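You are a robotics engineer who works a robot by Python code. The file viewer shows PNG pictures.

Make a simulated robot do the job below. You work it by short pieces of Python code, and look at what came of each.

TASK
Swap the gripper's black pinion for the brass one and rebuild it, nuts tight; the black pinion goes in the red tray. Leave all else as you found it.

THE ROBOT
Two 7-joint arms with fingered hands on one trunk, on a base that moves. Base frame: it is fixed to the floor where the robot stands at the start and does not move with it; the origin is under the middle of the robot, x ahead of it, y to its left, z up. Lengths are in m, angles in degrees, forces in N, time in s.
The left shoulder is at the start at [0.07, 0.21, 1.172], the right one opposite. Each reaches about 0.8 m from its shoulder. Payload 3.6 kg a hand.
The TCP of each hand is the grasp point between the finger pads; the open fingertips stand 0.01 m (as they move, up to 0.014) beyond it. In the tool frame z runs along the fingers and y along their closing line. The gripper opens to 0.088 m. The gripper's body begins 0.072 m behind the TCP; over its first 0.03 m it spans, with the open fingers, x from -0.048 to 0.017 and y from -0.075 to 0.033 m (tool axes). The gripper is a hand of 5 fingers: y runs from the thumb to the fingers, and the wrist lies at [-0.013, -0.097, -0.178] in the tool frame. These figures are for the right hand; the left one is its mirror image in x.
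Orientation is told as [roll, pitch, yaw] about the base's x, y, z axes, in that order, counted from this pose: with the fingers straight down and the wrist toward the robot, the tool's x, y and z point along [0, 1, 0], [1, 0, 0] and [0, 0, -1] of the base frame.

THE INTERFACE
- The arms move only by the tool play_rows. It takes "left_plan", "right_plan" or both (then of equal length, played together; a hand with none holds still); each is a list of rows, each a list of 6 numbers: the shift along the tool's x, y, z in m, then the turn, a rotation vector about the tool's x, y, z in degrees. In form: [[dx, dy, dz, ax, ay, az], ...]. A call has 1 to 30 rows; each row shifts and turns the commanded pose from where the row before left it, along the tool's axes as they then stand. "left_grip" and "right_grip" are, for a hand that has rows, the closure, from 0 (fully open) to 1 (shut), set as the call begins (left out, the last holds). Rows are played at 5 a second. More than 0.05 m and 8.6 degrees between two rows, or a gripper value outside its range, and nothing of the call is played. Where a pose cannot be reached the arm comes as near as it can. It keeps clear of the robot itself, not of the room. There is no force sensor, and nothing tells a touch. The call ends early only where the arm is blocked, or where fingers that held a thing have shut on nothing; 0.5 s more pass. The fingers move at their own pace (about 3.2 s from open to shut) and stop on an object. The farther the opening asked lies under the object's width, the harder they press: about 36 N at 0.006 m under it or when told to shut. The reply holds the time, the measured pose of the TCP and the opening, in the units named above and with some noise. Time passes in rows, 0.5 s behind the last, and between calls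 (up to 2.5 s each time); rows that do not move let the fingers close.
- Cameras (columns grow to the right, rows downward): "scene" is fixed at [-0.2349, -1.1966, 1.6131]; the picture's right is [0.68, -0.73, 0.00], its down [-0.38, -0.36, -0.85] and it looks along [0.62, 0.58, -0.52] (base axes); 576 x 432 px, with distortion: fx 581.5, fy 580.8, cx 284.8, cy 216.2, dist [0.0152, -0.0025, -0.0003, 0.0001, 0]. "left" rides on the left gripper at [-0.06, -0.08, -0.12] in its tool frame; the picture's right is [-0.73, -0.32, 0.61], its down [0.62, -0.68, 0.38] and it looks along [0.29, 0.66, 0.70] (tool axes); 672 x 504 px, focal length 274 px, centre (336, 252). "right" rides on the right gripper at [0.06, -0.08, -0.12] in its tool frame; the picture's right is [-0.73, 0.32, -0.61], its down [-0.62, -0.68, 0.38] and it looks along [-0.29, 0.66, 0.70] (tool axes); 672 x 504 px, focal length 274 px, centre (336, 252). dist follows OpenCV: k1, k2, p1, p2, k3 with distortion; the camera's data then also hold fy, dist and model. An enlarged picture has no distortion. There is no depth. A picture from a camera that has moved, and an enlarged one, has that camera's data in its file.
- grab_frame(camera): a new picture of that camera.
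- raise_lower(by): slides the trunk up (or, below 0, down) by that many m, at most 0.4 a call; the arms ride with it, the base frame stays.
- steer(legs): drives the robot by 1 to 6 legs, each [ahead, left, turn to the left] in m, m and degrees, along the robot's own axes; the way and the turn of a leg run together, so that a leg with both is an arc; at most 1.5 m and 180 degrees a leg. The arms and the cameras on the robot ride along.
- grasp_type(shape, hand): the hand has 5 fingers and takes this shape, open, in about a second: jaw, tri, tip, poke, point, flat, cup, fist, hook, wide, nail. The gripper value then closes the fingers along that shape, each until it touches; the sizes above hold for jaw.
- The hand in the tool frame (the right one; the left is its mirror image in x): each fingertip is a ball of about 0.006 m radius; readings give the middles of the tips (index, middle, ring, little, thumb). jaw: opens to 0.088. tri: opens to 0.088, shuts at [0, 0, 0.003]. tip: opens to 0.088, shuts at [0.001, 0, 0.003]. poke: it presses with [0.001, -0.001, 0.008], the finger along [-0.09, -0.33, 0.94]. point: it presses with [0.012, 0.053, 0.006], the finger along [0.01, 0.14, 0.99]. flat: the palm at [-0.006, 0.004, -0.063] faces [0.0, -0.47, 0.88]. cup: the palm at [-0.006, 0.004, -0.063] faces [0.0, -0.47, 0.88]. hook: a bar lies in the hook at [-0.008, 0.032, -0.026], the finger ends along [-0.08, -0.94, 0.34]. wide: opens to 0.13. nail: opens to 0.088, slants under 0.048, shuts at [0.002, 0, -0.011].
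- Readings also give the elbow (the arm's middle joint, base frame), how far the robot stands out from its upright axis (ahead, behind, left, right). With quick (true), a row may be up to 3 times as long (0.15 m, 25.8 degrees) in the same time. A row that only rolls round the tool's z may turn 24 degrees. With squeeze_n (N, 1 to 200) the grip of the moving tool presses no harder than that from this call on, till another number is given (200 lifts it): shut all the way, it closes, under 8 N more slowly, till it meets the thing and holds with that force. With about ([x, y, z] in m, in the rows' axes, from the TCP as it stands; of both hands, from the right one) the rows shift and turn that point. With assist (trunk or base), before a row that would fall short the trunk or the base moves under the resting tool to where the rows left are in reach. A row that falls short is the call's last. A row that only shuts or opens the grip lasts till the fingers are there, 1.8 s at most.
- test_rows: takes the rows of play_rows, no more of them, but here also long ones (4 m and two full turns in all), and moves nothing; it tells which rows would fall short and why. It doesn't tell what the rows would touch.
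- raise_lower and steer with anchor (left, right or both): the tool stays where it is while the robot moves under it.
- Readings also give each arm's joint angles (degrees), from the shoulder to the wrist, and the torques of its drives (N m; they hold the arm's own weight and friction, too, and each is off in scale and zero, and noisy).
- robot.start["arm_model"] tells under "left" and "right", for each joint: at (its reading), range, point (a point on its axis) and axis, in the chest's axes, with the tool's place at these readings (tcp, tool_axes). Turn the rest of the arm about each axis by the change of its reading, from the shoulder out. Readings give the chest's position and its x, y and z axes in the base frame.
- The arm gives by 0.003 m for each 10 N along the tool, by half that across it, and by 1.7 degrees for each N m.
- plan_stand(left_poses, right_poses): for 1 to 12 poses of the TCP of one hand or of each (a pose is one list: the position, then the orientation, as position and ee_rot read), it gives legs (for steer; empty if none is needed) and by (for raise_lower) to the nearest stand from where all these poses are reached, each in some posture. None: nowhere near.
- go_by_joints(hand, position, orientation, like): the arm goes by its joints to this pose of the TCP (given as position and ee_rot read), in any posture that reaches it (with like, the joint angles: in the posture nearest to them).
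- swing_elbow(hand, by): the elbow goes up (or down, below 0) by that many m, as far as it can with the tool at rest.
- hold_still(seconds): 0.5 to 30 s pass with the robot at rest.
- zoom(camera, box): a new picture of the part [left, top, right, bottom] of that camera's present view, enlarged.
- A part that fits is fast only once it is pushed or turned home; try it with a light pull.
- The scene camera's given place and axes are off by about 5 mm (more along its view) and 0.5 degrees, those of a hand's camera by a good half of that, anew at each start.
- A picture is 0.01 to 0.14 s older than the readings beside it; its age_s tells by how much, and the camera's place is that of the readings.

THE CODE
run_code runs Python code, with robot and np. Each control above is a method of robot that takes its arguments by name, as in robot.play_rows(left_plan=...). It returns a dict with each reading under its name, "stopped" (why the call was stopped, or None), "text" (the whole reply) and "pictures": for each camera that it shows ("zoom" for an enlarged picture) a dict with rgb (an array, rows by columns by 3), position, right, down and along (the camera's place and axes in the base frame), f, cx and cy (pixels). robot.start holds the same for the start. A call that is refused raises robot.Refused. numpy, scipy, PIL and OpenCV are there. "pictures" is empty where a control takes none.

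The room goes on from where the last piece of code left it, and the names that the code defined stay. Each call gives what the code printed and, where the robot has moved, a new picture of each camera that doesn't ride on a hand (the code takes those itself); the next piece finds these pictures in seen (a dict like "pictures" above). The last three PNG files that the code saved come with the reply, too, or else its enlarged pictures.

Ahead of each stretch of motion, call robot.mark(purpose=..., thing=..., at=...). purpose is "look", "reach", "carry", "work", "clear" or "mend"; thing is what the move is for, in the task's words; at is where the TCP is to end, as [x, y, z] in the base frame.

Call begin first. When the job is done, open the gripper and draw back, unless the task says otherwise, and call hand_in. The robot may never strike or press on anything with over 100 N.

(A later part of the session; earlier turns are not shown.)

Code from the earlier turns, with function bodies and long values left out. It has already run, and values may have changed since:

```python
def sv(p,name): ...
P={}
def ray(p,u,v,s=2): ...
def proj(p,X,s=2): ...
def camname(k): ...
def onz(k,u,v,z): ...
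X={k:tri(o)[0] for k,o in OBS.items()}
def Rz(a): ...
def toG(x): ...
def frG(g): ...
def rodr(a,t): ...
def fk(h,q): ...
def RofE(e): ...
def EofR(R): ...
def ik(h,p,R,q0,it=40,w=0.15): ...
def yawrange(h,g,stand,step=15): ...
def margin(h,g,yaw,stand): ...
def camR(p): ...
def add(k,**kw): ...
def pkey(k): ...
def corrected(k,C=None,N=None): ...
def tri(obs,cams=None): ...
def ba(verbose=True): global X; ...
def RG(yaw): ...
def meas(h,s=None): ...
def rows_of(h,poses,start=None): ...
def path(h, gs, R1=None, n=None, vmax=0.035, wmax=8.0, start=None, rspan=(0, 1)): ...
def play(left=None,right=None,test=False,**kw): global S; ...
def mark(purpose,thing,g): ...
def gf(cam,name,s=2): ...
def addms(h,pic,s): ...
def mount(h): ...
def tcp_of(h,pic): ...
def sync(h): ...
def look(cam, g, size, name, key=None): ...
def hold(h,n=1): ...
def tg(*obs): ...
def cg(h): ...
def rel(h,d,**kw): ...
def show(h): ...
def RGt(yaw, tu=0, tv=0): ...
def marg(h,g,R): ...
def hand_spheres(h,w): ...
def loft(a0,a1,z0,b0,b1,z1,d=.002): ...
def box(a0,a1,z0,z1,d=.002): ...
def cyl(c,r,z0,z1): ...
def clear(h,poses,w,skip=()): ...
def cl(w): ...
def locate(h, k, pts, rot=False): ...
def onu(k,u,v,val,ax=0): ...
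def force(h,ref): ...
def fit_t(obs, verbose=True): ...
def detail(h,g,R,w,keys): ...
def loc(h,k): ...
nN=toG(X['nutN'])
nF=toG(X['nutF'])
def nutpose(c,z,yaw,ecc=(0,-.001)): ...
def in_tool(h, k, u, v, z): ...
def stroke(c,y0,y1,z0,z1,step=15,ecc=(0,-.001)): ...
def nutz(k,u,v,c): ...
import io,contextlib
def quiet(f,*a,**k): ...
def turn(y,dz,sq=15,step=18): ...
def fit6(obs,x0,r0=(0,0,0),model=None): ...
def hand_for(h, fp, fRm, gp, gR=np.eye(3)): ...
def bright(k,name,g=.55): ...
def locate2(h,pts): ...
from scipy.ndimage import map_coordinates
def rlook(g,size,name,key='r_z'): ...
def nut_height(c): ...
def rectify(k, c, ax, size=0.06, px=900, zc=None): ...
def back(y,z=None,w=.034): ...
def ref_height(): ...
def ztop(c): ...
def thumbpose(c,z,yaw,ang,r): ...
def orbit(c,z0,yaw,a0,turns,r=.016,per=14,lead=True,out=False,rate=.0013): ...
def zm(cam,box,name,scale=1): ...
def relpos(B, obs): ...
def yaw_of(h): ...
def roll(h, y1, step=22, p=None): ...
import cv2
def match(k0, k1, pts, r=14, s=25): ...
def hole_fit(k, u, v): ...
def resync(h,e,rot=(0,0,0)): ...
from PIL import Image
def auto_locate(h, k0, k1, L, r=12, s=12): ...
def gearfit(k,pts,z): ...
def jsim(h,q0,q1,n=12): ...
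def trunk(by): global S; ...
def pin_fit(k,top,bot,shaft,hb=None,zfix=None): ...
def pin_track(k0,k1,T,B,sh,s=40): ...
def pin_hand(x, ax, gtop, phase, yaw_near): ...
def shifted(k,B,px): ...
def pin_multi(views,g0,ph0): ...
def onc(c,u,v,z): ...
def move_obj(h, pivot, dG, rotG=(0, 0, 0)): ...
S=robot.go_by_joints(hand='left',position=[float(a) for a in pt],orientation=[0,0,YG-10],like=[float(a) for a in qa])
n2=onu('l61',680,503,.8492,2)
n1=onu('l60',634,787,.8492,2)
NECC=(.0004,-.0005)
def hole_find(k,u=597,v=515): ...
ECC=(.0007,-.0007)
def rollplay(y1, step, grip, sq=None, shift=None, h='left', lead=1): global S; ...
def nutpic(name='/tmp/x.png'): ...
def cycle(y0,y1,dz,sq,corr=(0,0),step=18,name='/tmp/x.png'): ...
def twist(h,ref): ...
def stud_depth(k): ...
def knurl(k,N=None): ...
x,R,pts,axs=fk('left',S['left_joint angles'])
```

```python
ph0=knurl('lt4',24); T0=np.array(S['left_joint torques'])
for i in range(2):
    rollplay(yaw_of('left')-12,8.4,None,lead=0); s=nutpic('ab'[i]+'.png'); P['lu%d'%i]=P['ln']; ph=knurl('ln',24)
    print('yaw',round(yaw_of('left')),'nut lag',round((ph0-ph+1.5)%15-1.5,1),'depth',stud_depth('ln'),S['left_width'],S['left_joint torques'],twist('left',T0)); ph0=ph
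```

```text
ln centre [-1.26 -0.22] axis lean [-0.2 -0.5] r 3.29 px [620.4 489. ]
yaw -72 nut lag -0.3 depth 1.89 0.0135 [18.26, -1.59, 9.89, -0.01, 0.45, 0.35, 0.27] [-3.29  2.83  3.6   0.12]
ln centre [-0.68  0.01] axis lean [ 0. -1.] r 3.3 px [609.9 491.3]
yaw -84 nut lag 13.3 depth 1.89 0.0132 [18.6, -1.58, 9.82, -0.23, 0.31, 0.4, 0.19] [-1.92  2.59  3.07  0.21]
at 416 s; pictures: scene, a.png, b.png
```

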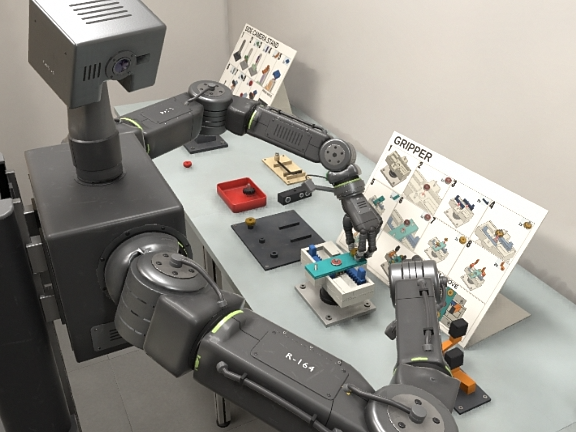

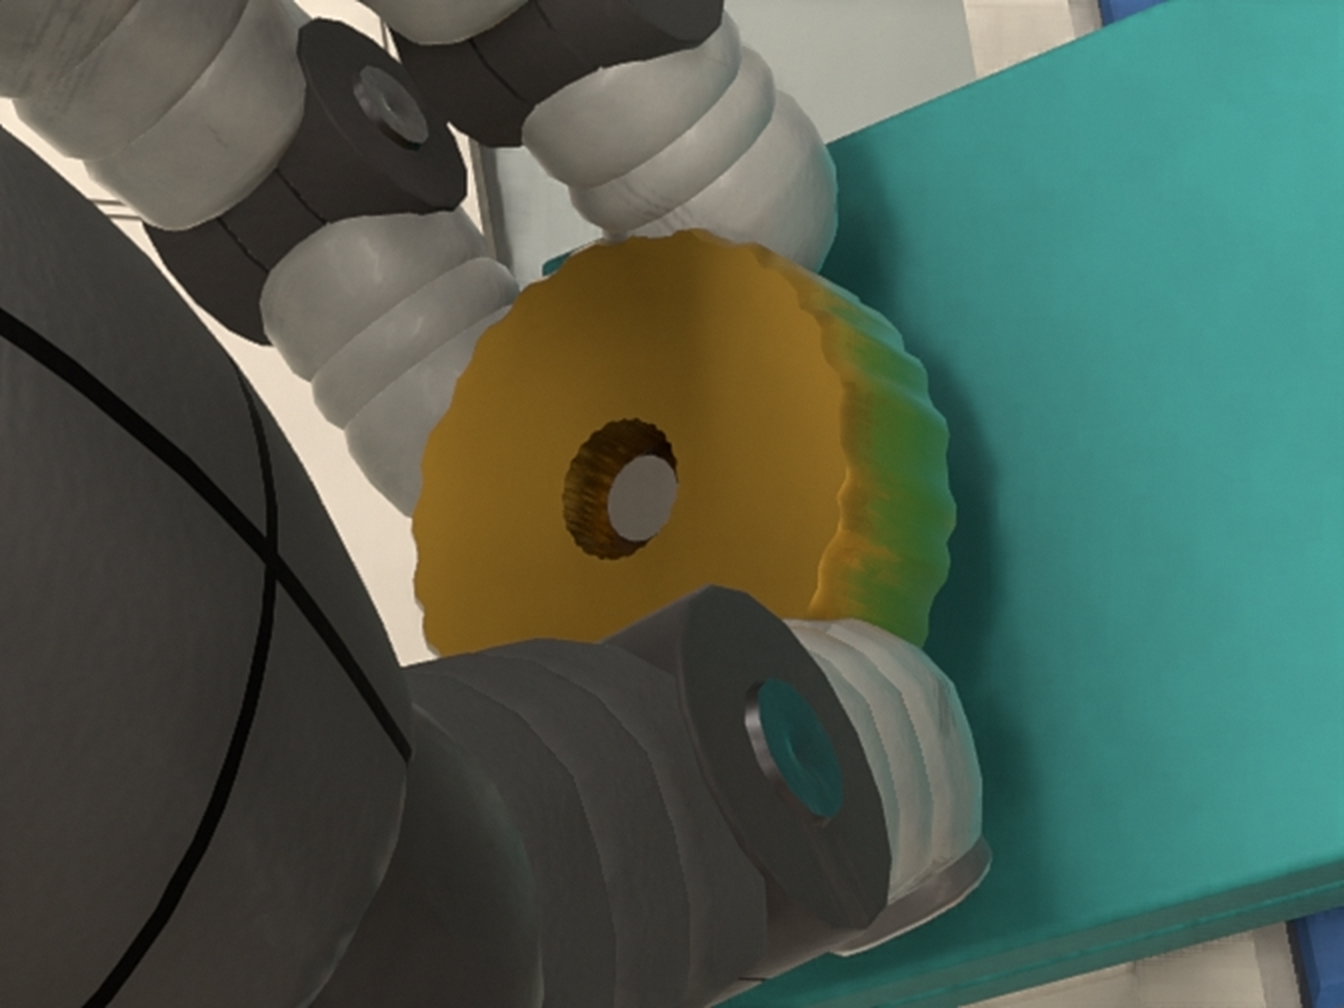

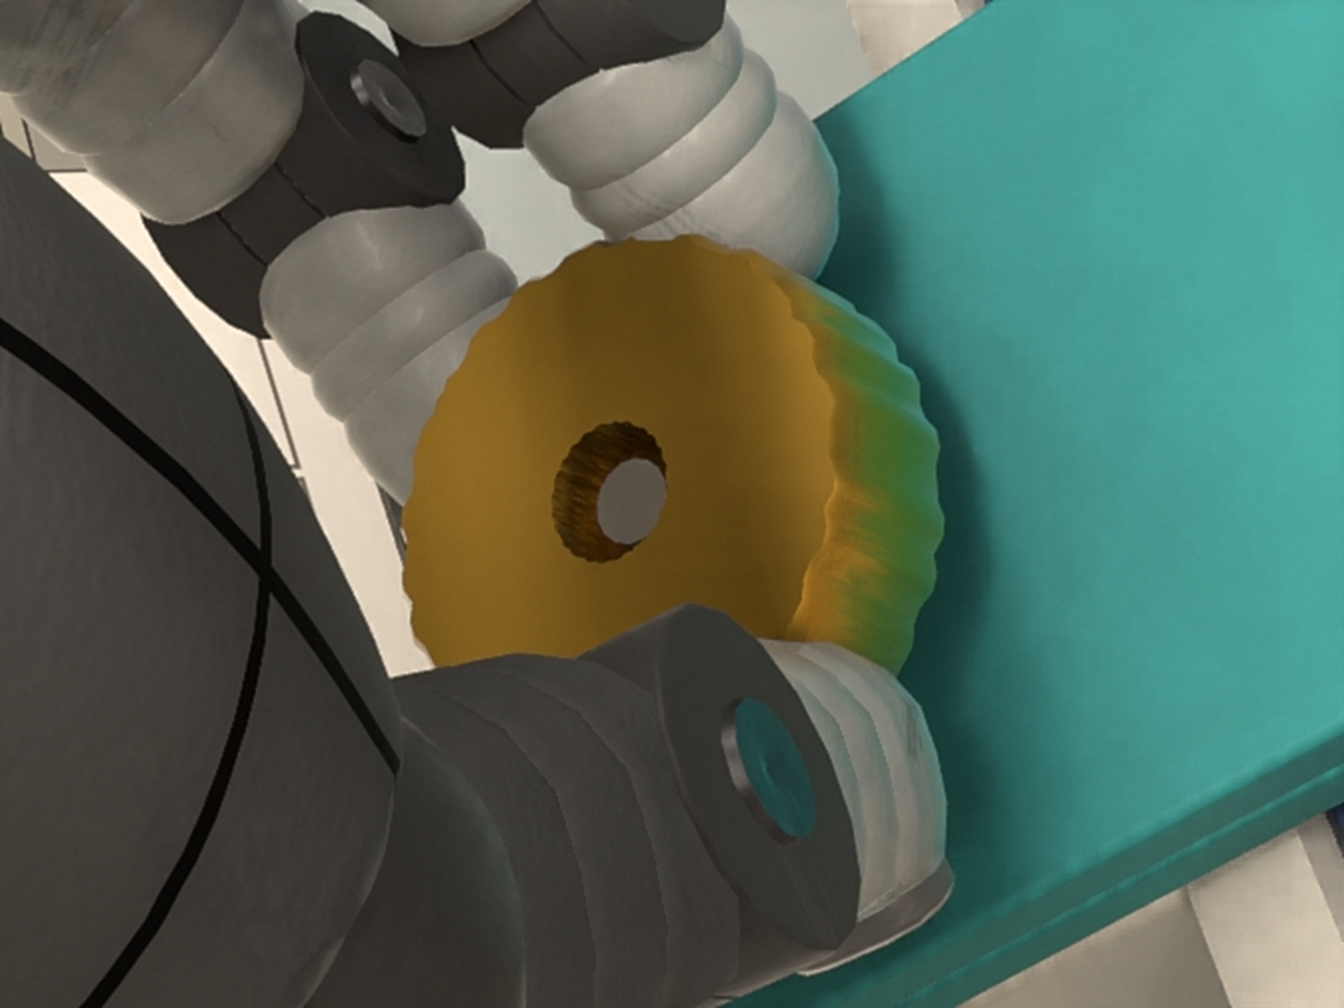

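```python
for i,y in enumerate((-104,-124)):
    rollplay(y,8.4,None,lead=0); s=nutpic('ab'[i]+'.png'); P['lu%d'%(i+2)]=P['ln']; ph=knurl('ln',24)
    print('yaw',round(yaw_of('left')),'nut lag',round((ph0-ph+3)%15-3,1),'depth',stud_depth('ln'),S['left_width'],S['left_joint torques'],twist('left',T0)); ph0=ph
    if S['left_joint torques'][6]<-.15: break
```

```text
ln centre [-0.77 -0.2 ] axis lean [ 0. -0.] r 3.29 px [612.  494.9]
yaw -104 nut lag 3.7 depth 1.83 0.0135 [19.13, -0.89, 8.24, 0.09, 0.48, -0.7, 0.16] [-5.35  5.34  4.03  0.41]
ln centre [-1.3  -0.99] axis lean [0.4 0.5] r 3.28 px [626.6 500.4]
yaw -124 nut lag 11.1 depth 1.78 0.0141 [20.75, -0.4, 6.27, 0.58, 0.44, -1.56, 0.19] [-7.7   7.46  4.81  0.55]
at 418 s; pictures: scene, a.png, b.png
```

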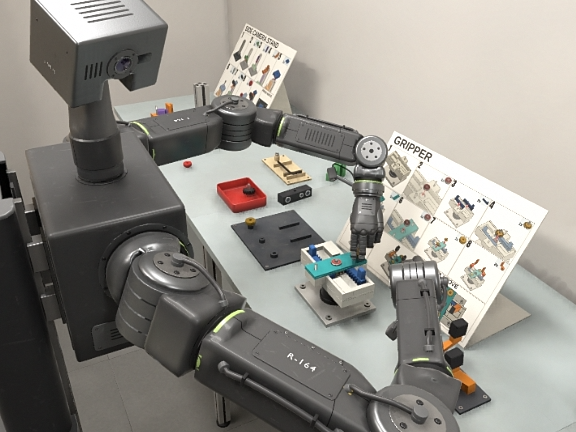

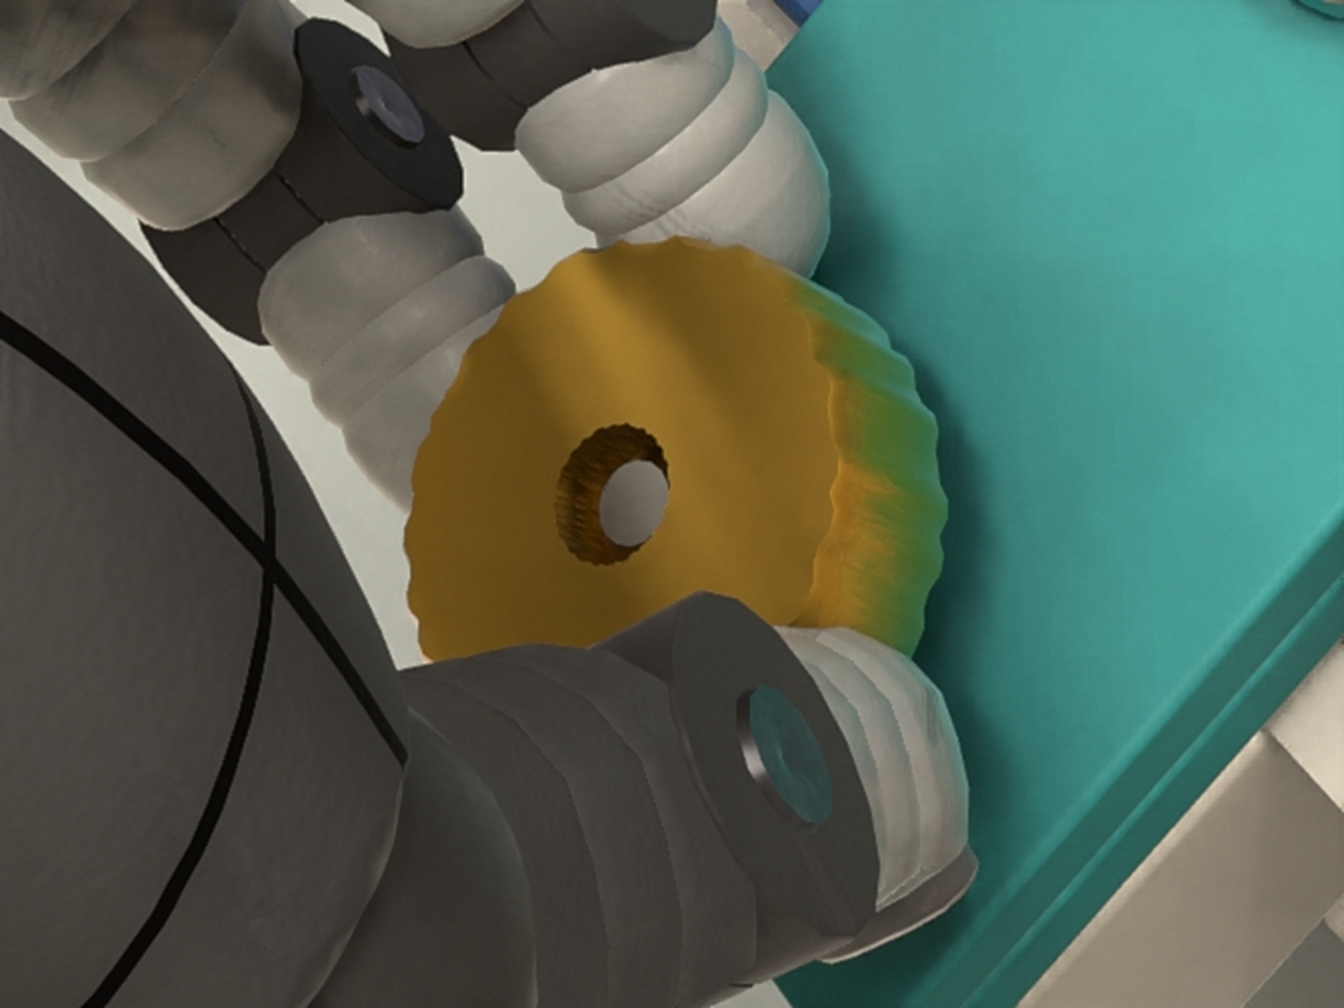

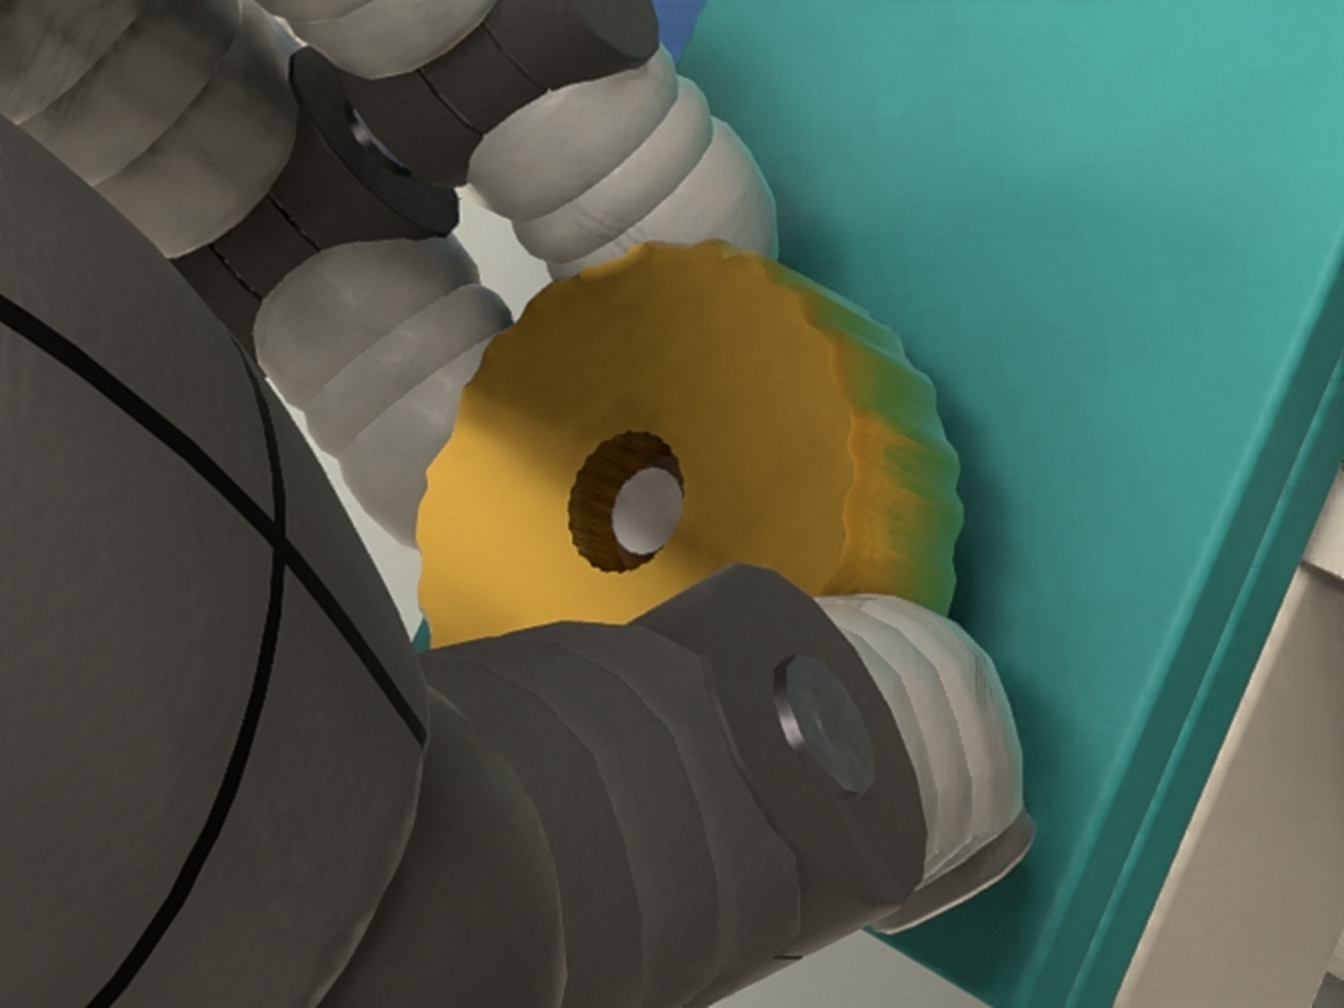

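```python
TT=np.array(S['left_joint torques']); S1=S
g=cg('left'); mark('clear','far nut',g+[0,0,.04])
play(left=hold('left',1),left_grip=cl(.038)); s=nutpic('a.png'); P['lu4']=P['ln']; ph=knurl('ln',24); print('back',round((ph0-ph+7.5)%15-7.5,1),stud_depth('ln'))
print(-twist('left',TT))
look('right',np.array([nF[0],nF[1],.924]),.06,'b.png','rg5')
```

```text
left cmd [ 47.7  -2.5 929.2] [   0.    0. -124.] err tcp [-0.7  0.9 -0.3] cam [-0.3  1.   0. ] rot [ 0.2  0.1 -0.3] w 0.039 
   q [87, 24, -98, 65, 129, -78, -90] tq [21.56, 0.41, 7.49, -0.74, 0.2, 0.02, 0.29] t 420.0 None [10.0, -60.0]
ln centre [ 0.25 -1.17] axis lean [0.2 0.2] r 3.28 px [602.7 523.4]
back 2.1 1.9
[-6.21  2.71  0.59  0.4 ]
at 420 s; pictures: scene, a.png, b.png
```

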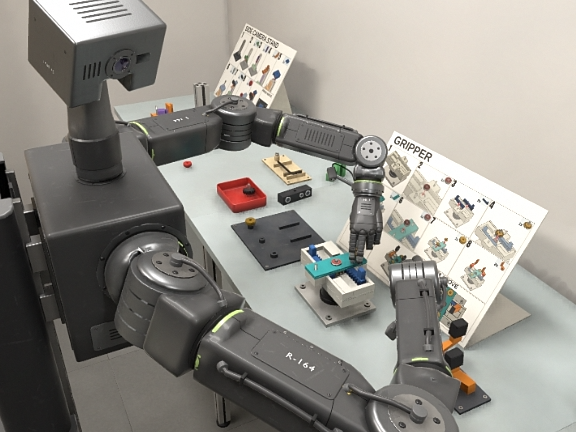

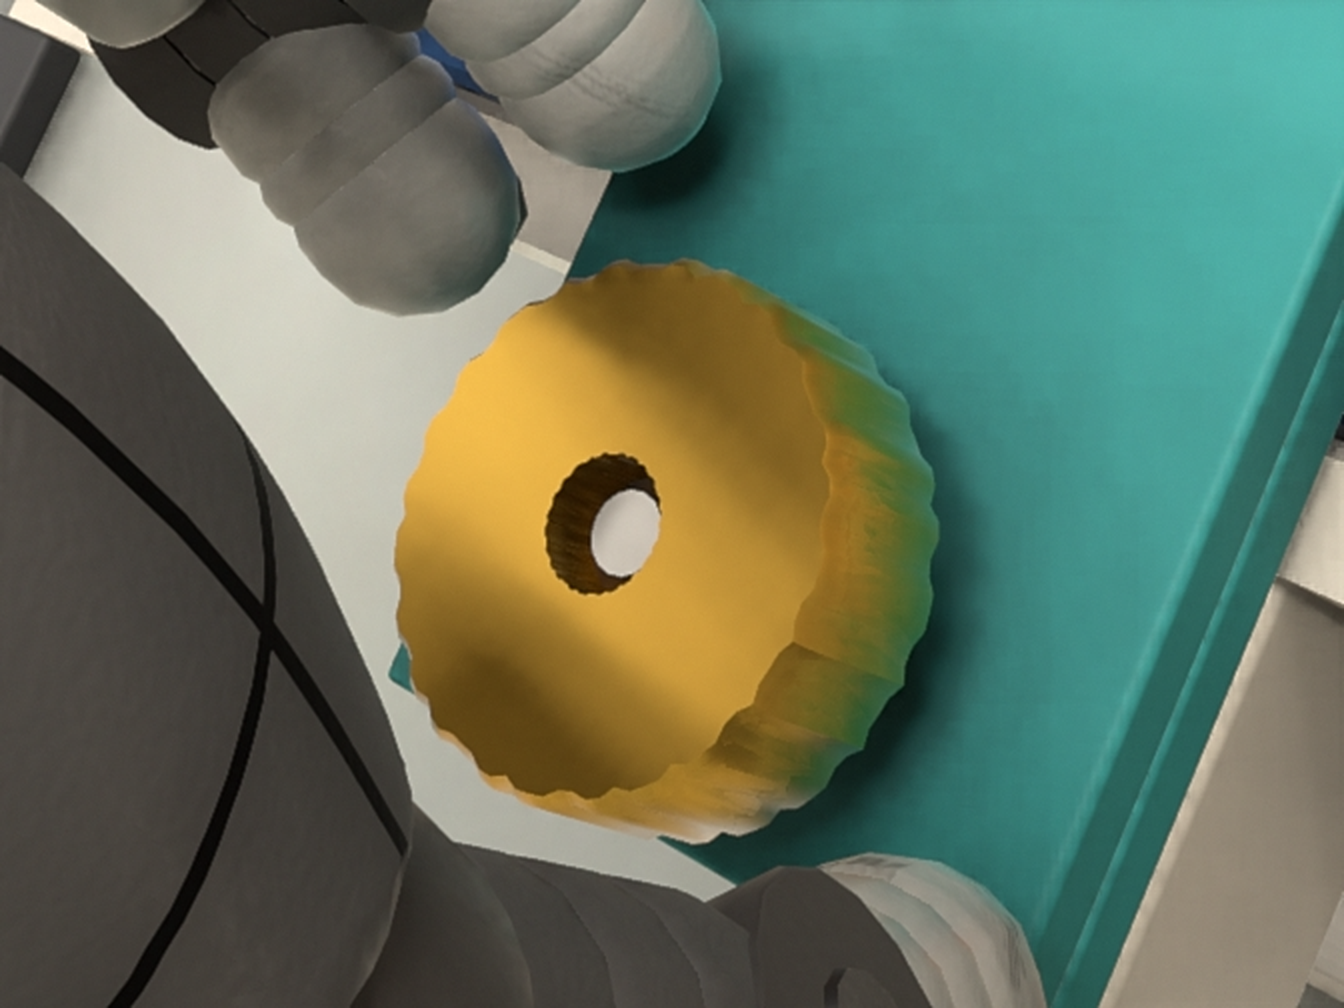

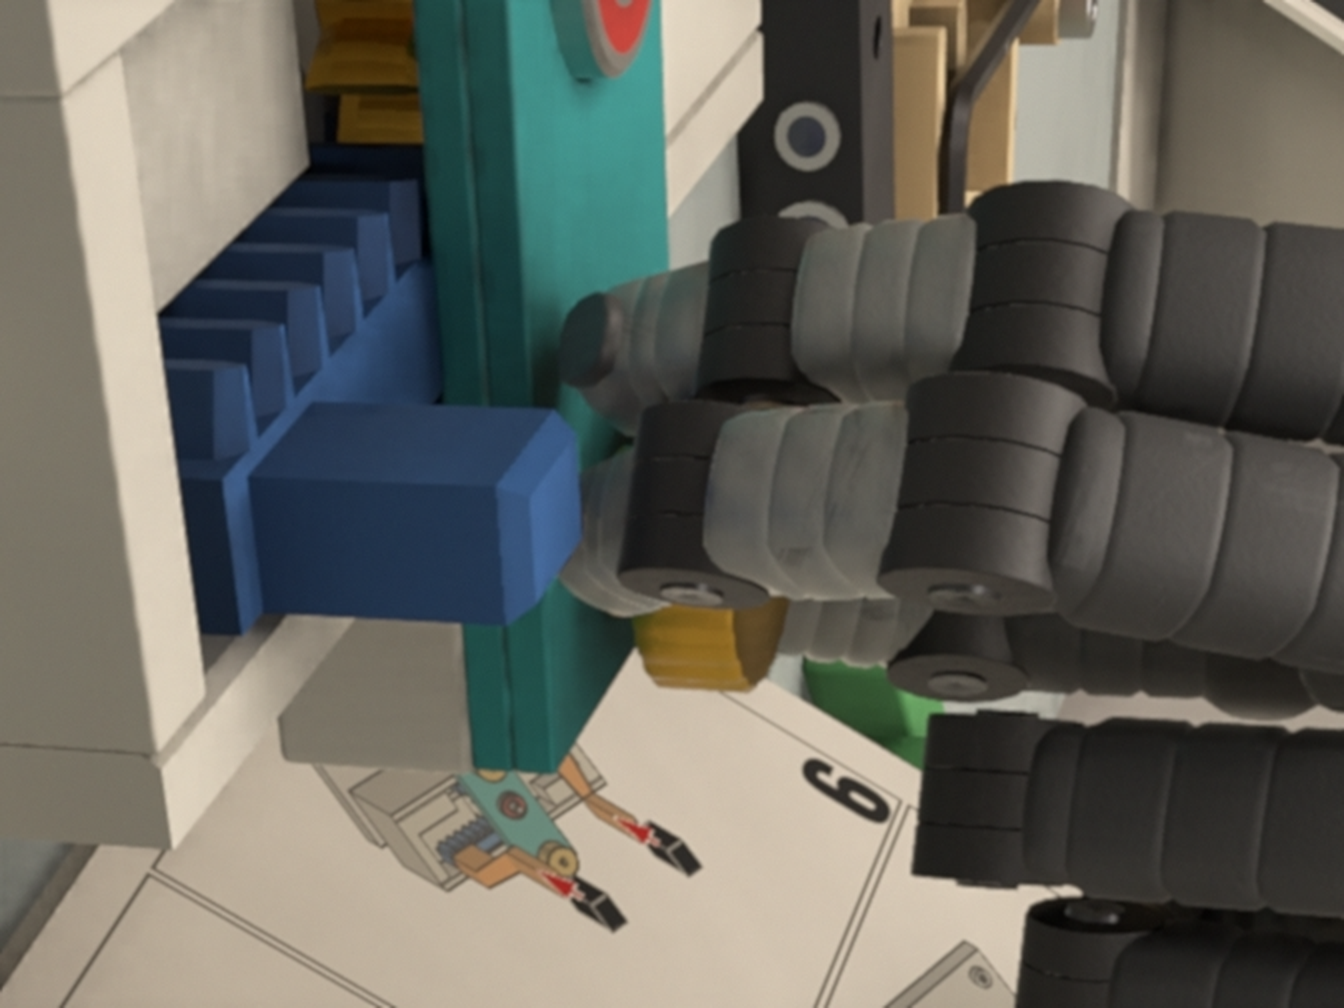

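```python
import inspect
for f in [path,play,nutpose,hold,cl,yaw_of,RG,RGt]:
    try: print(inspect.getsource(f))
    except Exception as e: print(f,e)
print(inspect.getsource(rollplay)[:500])
print(n1,n2,nN,nF,NECC,ECC)
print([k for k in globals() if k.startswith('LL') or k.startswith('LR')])
for k in ['LL44','LL50','LL60']: print(k,globals()[k])
print(list(P.keys()))
print({k:np.round(toG(v)*1000,1).tolist() for k,v in X.items()})
```

```text
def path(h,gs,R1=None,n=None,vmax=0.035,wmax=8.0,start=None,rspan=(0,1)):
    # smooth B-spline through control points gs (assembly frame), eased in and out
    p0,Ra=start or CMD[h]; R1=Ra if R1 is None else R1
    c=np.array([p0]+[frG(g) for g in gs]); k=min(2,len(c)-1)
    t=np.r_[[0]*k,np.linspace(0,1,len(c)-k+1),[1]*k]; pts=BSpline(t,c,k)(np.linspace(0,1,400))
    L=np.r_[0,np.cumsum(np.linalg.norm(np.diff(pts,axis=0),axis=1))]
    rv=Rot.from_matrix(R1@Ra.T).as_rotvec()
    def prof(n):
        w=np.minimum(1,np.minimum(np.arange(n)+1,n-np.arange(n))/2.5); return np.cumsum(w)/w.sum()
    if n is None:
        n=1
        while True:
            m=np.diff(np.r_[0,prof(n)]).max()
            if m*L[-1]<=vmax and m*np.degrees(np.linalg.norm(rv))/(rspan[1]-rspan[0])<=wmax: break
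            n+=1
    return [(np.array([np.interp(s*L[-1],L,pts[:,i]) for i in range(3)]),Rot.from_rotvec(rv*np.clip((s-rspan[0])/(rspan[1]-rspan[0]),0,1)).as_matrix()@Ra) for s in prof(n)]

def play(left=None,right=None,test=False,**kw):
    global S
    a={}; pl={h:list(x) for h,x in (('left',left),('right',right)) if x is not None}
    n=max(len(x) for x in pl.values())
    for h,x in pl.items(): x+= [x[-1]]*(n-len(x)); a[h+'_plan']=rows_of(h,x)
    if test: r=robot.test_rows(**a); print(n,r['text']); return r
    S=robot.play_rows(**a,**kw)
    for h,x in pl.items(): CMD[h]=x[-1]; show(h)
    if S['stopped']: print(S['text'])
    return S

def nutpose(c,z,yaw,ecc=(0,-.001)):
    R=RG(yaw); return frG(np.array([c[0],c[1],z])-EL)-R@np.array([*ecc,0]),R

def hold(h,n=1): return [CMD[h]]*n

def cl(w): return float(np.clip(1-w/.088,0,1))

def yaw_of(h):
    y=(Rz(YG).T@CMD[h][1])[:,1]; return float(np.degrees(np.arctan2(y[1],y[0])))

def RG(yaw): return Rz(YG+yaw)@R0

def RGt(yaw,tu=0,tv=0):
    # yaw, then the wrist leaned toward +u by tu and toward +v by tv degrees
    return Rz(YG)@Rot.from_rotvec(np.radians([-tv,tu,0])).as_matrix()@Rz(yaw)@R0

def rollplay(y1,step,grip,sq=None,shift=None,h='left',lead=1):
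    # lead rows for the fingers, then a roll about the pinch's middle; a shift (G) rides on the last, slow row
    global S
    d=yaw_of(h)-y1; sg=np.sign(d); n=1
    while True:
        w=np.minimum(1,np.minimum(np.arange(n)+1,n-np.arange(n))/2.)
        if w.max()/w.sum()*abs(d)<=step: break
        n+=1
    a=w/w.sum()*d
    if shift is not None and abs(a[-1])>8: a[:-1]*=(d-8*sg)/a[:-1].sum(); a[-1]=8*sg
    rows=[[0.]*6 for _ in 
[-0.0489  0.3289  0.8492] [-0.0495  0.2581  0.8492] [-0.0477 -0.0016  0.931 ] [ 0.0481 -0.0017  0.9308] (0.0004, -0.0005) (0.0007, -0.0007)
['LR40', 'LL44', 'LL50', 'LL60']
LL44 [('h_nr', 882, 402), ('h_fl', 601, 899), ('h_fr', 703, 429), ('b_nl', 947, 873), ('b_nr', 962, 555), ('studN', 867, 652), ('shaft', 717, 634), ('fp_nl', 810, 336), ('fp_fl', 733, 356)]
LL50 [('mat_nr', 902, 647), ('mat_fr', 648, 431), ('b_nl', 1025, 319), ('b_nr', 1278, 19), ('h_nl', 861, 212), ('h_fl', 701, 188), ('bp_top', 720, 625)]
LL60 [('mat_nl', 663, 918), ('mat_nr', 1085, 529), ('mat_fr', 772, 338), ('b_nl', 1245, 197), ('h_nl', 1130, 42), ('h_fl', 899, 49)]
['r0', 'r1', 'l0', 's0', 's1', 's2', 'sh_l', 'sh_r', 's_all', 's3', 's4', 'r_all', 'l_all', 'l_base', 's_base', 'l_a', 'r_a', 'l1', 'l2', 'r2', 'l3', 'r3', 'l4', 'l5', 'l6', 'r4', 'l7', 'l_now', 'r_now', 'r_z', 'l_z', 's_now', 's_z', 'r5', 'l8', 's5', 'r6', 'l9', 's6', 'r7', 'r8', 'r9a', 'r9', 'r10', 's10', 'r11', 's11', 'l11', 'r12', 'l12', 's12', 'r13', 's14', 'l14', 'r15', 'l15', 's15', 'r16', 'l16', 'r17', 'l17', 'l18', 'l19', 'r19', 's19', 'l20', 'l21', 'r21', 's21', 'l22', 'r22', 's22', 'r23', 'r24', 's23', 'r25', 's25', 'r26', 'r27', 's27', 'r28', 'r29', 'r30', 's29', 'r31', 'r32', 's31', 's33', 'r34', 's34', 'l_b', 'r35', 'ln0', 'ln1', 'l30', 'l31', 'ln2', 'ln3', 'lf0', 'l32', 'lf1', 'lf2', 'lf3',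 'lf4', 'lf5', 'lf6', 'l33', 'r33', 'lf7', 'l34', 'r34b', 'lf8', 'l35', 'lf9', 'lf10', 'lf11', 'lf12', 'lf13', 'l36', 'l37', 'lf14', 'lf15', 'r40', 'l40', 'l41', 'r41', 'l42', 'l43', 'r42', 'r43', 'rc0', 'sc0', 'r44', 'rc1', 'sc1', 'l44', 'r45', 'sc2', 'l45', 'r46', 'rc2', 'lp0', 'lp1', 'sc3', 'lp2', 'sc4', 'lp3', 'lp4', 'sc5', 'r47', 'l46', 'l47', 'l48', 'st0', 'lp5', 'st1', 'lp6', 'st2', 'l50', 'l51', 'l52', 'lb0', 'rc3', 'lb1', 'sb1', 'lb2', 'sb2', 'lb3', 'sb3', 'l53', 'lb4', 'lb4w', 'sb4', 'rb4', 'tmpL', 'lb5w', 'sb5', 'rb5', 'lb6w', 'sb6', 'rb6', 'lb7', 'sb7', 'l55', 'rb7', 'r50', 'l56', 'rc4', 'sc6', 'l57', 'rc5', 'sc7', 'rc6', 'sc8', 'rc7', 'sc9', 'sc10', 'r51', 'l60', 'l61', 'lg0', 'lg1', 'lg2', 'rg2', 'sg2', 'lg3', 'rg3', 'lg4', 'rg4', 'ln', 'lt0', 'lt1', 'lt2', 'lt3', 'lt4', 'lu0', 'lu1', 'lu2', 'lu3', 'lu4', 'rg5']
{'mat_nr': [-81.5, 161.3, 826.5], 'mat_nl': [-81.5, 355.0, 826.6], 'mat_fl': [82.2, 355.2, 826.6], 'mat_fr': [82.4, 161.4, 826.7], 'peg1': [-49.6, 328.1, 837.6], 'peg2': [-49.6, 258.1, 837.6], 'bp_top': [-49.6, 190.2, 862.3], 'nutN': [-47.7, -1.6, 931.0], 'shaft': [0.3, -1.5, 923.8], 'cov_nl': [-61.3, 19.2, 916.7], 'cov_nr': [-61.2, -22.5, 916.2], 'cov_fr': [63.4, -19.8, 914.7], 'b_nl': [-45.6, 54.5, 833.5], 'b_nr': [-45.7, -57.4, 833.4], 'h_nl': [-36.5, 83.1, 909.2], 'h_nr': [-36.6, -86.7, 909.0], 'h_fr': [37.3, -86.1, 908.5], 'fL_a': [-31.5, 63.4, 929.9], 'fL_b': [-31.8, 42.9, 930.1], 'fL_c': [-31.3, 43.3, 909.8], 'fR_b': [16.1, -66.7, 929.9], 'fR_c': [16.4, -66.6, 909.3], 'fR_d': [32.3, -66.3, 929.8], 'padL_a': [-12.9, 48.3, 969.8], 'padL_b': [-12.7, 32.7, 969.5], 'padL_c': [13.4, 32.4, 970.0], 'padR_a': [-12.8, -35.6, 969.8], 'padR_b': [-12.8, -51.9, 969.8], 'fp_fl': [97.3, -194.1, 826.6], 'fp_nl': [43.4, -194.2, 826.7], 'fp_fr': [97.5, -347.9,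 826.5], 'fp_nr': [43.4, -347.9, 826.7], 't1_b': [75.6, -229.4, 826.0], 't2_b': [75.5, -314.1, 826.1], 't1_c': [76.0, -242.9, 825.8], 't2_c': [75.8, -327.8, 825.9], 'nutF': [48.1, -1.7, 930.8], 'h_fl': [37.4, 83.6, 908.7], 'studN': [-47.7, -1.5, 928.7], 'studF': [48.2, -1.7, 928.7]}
at 420 s; pictures: none, as the robot has not moved
```

```python
gf('scene','a.png',2)
Image.fromarray(P['l60']['rgb']).resize((1344,1008),Image.LANCZOS).save('b.png')
print(np.round(toG(tcp_of('left',P['l60'])[0])*1000,1), np.round(toG(tcp_of('left',P['l30'])[0])*1000,1))
pN,RN=nutpose(n1,.8482,-10,NECC); gN=toG(pN); print(gN)
c=cg('left')
pl=path('left',[c+[0,0,.04],c+[0,0,.05],[-.0,.12,.985],[-.049,.30,.96],gN+[0,0,.05]],RN,rspan=(.08,.95),vmax=.03)
print(len(pl)); print(np.round([toG(p)*1000 for p,R in pl]))
play(left=pl,test=True)
print(S['left_joint angles'])
```

```text
[-49.2 255.7 899.9] [-49.8 327.6 868.8]
[-0.0485  0.3284  0.8482]
18
[[ 48.  -2. 939.]
 [ 48.  -2. 960.]
 [ 44.   7. 978.]
 [ 35.  31. 980.]
 [ 25.  55. 982.]
 [ 16.  79. 983.]
 [  8. 103. 982.]
 [ -0. 127. 981.]
 [ -8. 151. 979.]
 [-15. 176. 977.]
 [-22. 200. 974.]
 [-28. 225. 970.]
 [-35. 249. 964.]
 [-40. 272. 955.]
 [-44. 294. 941.]
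 [-47. 312. 924.]
 [-48. 324. 907.]
 [-49. 328. 898.]]
18 every row is in reach
left fingertips at the last pose, as now bent (base frame): [[0.633, -0.308, 0.895], [0.64, -0.296, 0.895], [0.622, -0.269, 0.946], [0.624, -0.26, 0.951], [0.593, -0.276, 0.896]]
[87.3, 23.6, -98.4, 64.8, 129.2, -78.1, -90.1]
at 420 s; pictures: scene, a.png, b.png
```

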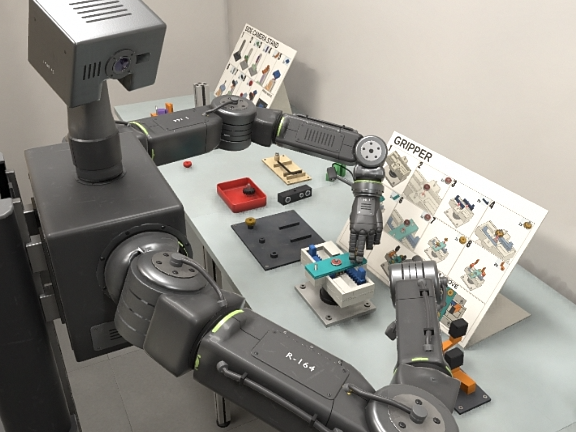

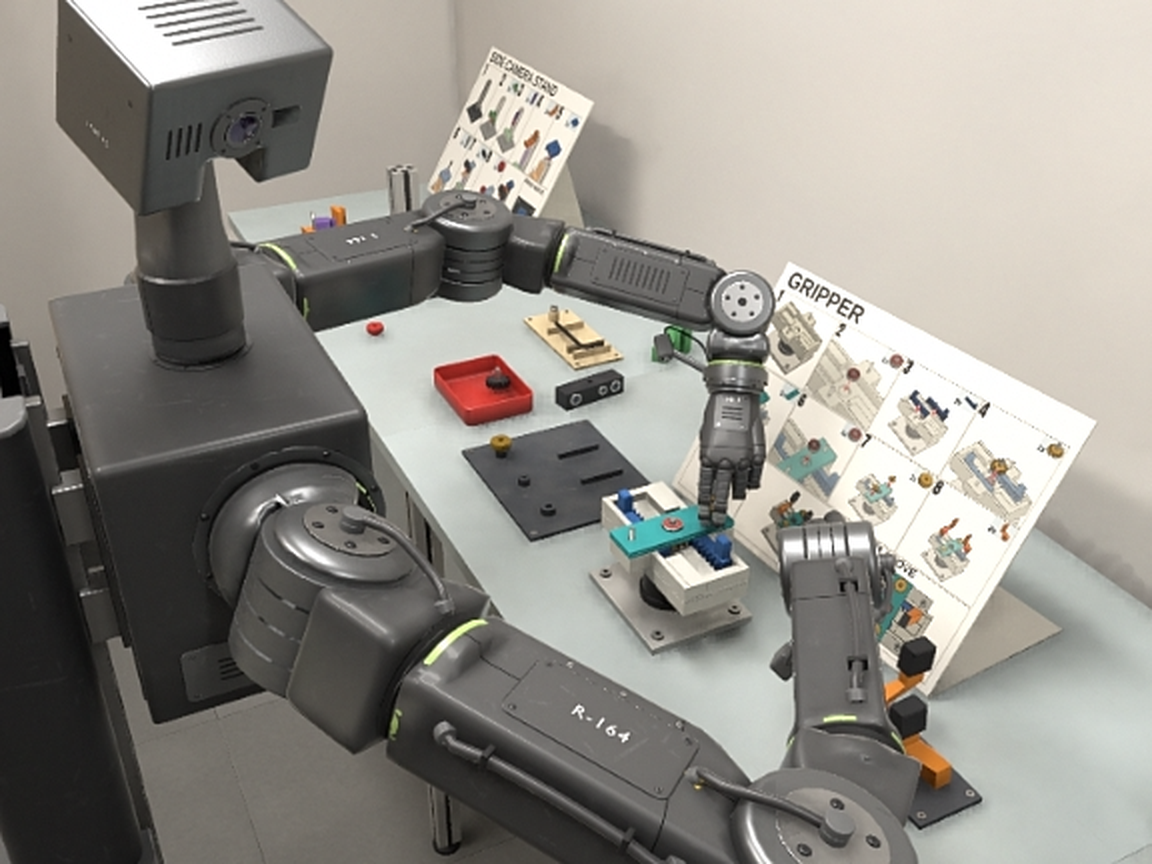

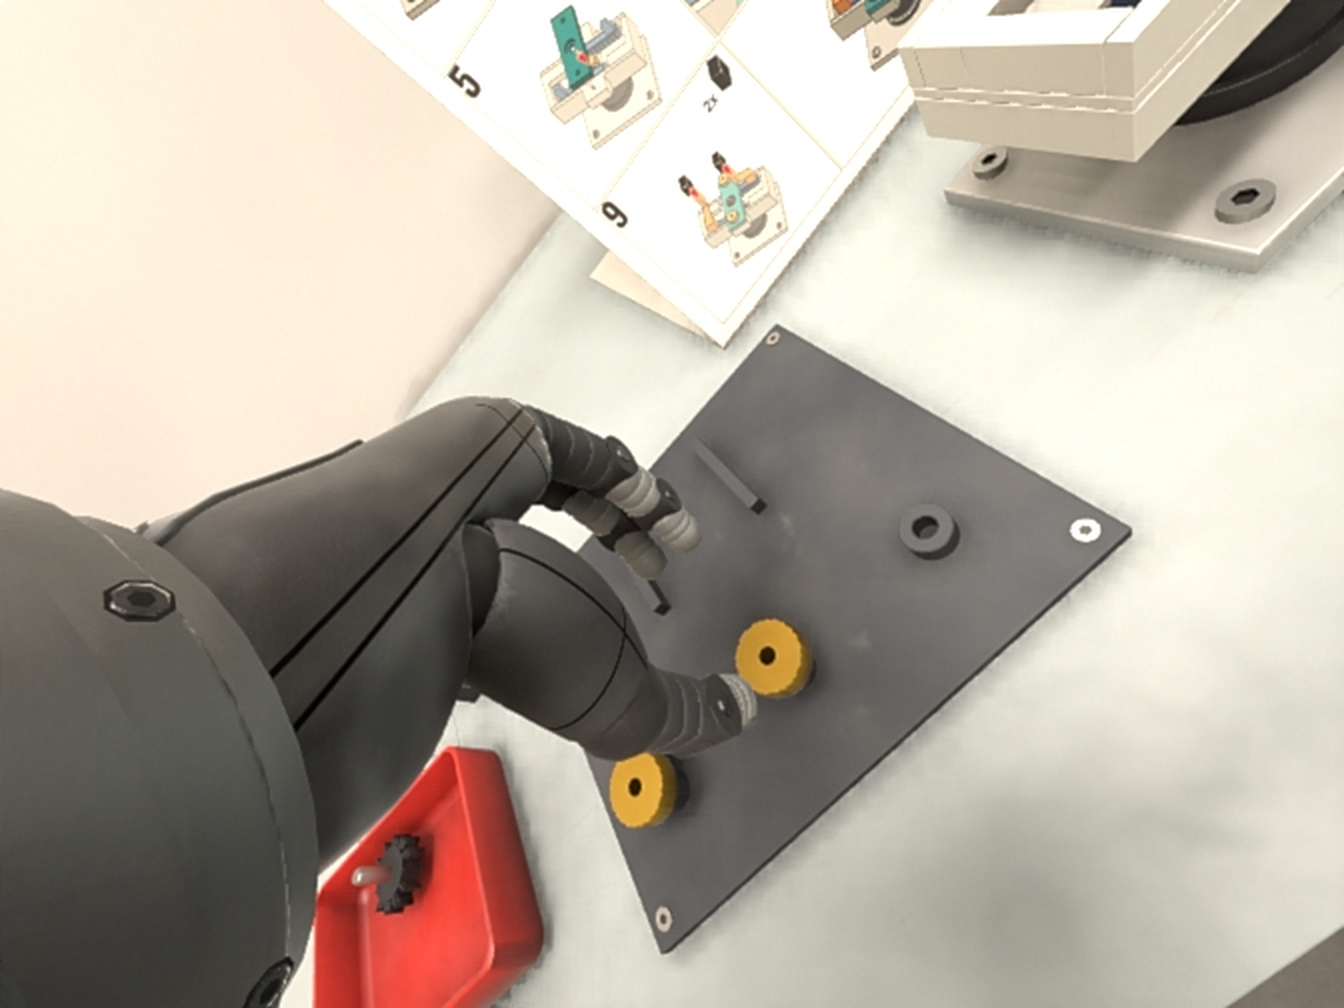

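```python
for yw in (35,20):
    pN,RN=nutpose(n1,.8482,yw,NECC); gN=toG(pN)
    c=cg('left')
    pl=path('left',[c+[0,0,.04],c+[0,0,.05],[-.02,.12,.985],[-.049,.30,.96],gN+[0,0,.045]],RN,rspan=(.07,1),vmax=.03,wmax=8.4)
    print(len(pl)); r=play(left=pl,test=True); print({k:v for k,v in r.items() if k not in('text','pictures')})
print([ (j['range']) for j in robot.start['arm_model']['left']['joints']] if 'joints' in robot.start['arm_model']['left'] else robot.start['arm_model']['left'])
```

```text
22
22 every row is in reach
left fingertips at the last pose, as now bent (base frame): [[0.642, -0.29, 0.89], [0.638, -0.276, 0.89], [0.606, -0.27, 0.941], [0.601, -0.262, 0.946], [0.591, -0.296, 0.891]]
{'stopped': None, 'every row is in reach': '', 'left fingertips at the last pose, as now bent (base frame)': [[0.642, -0.29, 0.89], [0.638, -0.276, 0.89], [0.606, -0.27, 0.941], [0.601, -0.262, 0.946], [0.591, -0.296, 0.891]]}
21
21 every row is in reach
left fingertips at the last pose, as now bent (base frame): [[0.64, -0.297, 0.89], [0.641, -0.283, 0.89], [0.611, -0.268, 0.941], [0.608, -0.259, 0.946], [0.589, -0.289, 0.891]]
{'stopped': None, 'every row is in reach': '', 'left fingertips at the last pose, as now bent (base frame)': [[0.64, -0.297, 0.89], [0.641, -0.283, 0.89], [0.611, -0.268, 0.941], [0.608, -0.259, 0.946], [0.589, -0.289, 0.891]]}
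{'at': [126.01, 7.58, -101.19, 114.74, 84.26, -80.1, 107.89], 'range': [[-66.0, 170.0], [-23.0, 147.0], [-147.0, 147.0], [2.0, 144.0], [-164.0, 164.0], [-81.0, 81.0], [-172.0, 172.0]], 'point': [[0.0687, 0.1448, -0.0001], [0.0687, 0.2127, -0.0002], [0.1425, 0.225, 0.0535], [0.3209, 0.2253, 0.1764], [0.332, 0.1294, 0.1615], [0.305, -0.0565, 0.099], [0.3381, -0.0567, 0.0551]], 'axis': [[0.0, -1.0, 0.0021], [-0.5888, 0.0017, 0.8083], [-0.8013, -0.1331, -0.5833], [0.5569, 0.1907, -0.8084], [0.1366, 0.939, 0.3156], [-0.7595, 0.3038, -0.5752], [-0.6031, 0.0026, 0.7977]], 'slides': [False, False, False, False, False, False, False], 'tcp': [0.4022, -0.0698, -0.0786], 'tool_axes': [[-0.0013, 1.0, -0.0042], [1.0, 0.0013, 0.0016], [0.0016, -0.0042, -1.0]]}
at 420 s; pictures: scene
```

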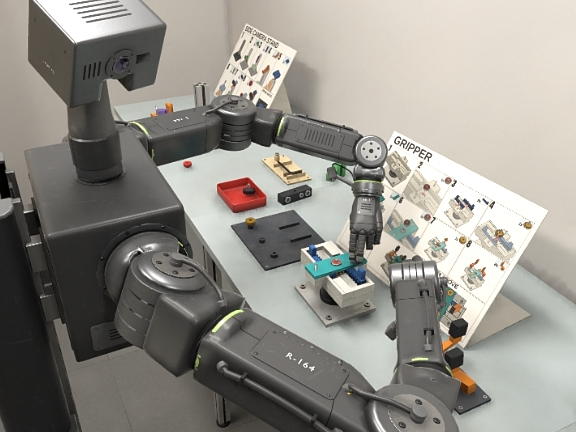

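```python
pN,RN=nutpose(n1,.8482,35,NECC); gN=toG(pN); c=cg('left')
pl=path('left',[c+[0,0,.04],c+[0,0,.05],[-.02,.12,.985],[-.049,.30,.96],gN+[0,0,.045]],RN,rspan=(.07,1),vmax=.03,wmax=8.4)
clear('left',pl,.039)
mark('reach','near thumb nut',gN)
play(left=pl,left_grip=cl(.039))
P['l70']=gf('left','a.png',2)
for n in ['mat_nl','mat_nr','mat_fl','mat_fr','b_nl','h_nl','h_fl','peg2']: print(n,np.round(proj(corrected('l70'),X[n])))
print(proj(corrected('l70'),frG(n1)))
```

```text
4:nutF/thumb0 16:nutF/thumb0 35:nutF/thumb0 38:nutF/middle0 40:nutF/middle0 46:nutF/middle0 47:tenons/index0 46:tenons/index0 49:tenons/index0 59:tenons/index0 72:house/index0 84:house/index0 99:house/index0 118:house/index0 132:table/thumb0 126:table/index0 118:table/index0 108:table/index0 94:table/middle0 78:table/thumb0 64:table/thumb0 57:table/middle0
left cmd [-48.3 328.8 893.2] [ 0.  0. 35.] err tcp [0.8 1.6 0.6] cam [ 0.3 -0.7  0.7] rot [ 0.2 -0.2 -0.2] w 0.0398 
   q [102, 84, -124, 125, 39, -68, 91] tq [7.5, -2.77, 8.08, 0.32, -0.53, -0.02, 0.29] t 425.6 None [160.0, -30.0]
mat_nl [720. 748.]
mat_nr [1750.  929.]
mat_fl [759. 383.]
mat_fr [1391.  194.]
b_nl [5422.  839.]
h_nl [-41541.   4116.]
h_fl [ 4840. -1256.]
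peg2 [1008.  670.]
[759.2146 649.6146]
at 426 s; pictures: scene, a.png
```

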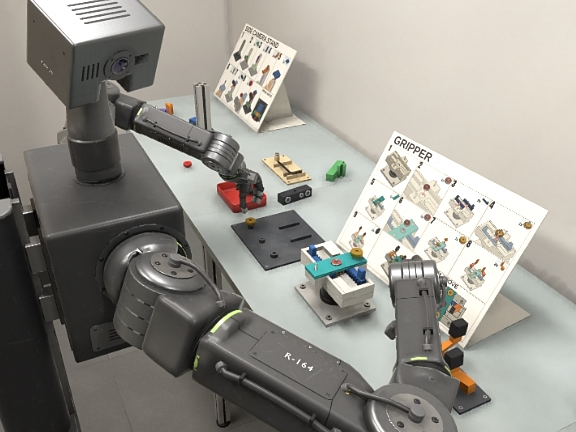

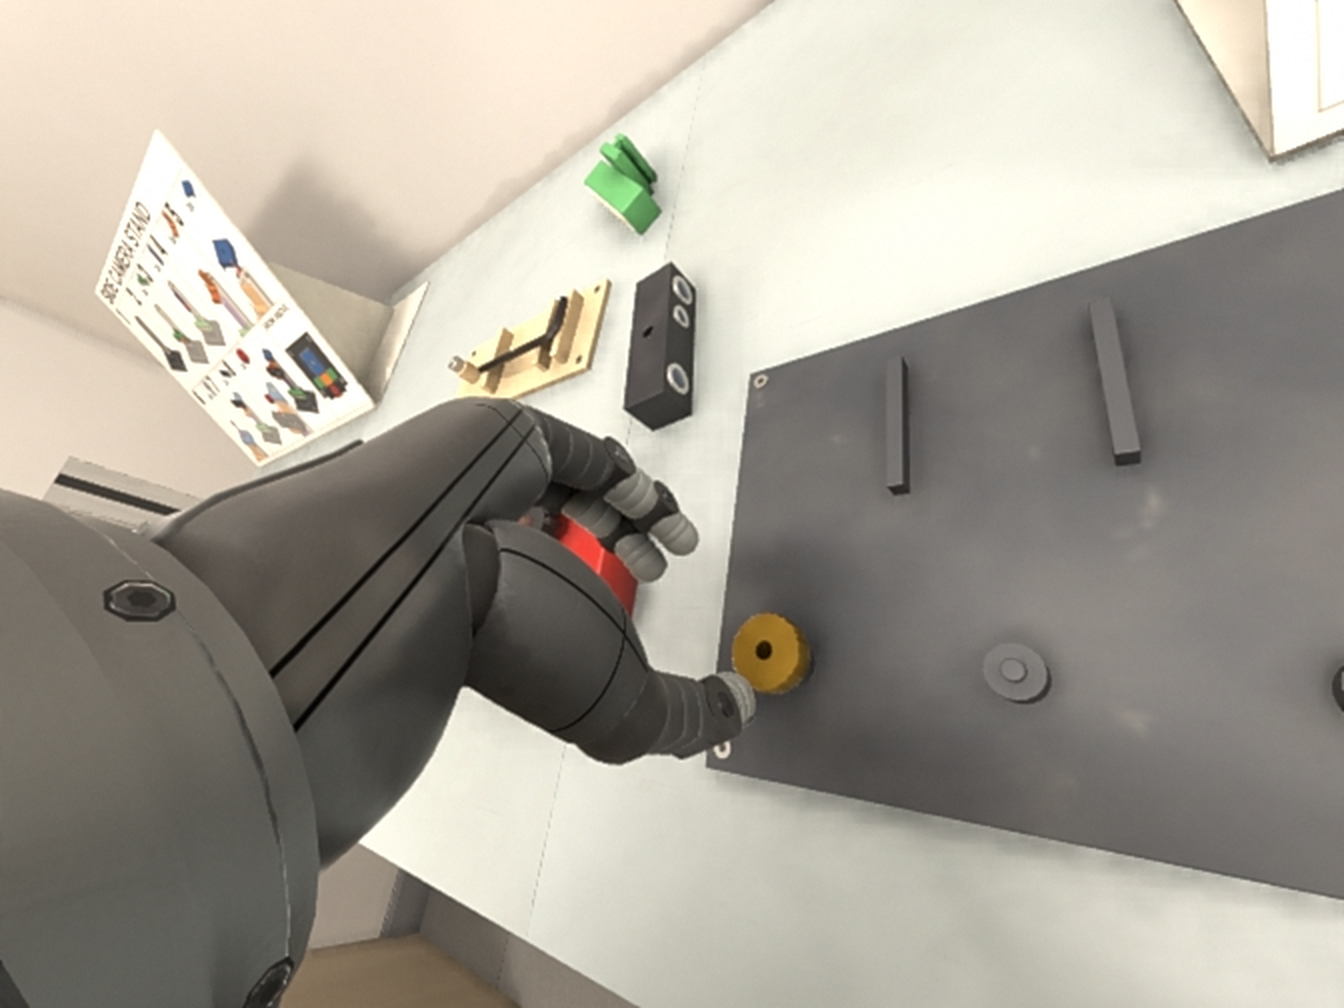

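```python
def crop(k,pts,name,r=40,z=5):
    im=Image.fromarray(P[k]['rgb']).resize((P[k]['rgb'].shape[1]*2,P[k]['rgb'].shape[0]*2),Image.LANCZOS)
    from PIL import ImageDraw
    W=Image.new('RGB',(2*r*z*min(3,len(pts)),2*r*z*((len(pts)+2)//3)))
    for i,(u,v) in enumerate(pts):
        u0,v0=int(u)-r,int(v)-r; t=im.crop((u0,v0,u0+2*r,v0+2*r)).resize((2*r*z,2*r*z),Image.BICUBIC); d=ImageDraw.Draw(t); x,y=(u-u0)*z,(v-v0)*z
        d.line([x-12,y,x+12,y],fill=(255,0,0)); d.line([x,y-12,x,y+12],fill=(255,0,0)); W.paste(t,(2*r*z*(i%3),2*r*z*(i//3)))
    W.save(name)
pts=[(722.5,749),(760,381),(1013,670),(763.5,651)]
crop('l70',pts,'a.png')
e=locate('left','l70',[(X['mat_nl'],*pts[0]),(X['mat_fl'],*pts[1]),(X['peg2'],*pts[2])])
print(np.round(onu('l70',*pts[3],.8492,2)*1000,1))
```

```text
seen err [ 0.4  0.7 -0.2] res [0.29 0.2  0.16]
[-49.4 328.1 849.2]
at 426 s; pictures: a.png
```

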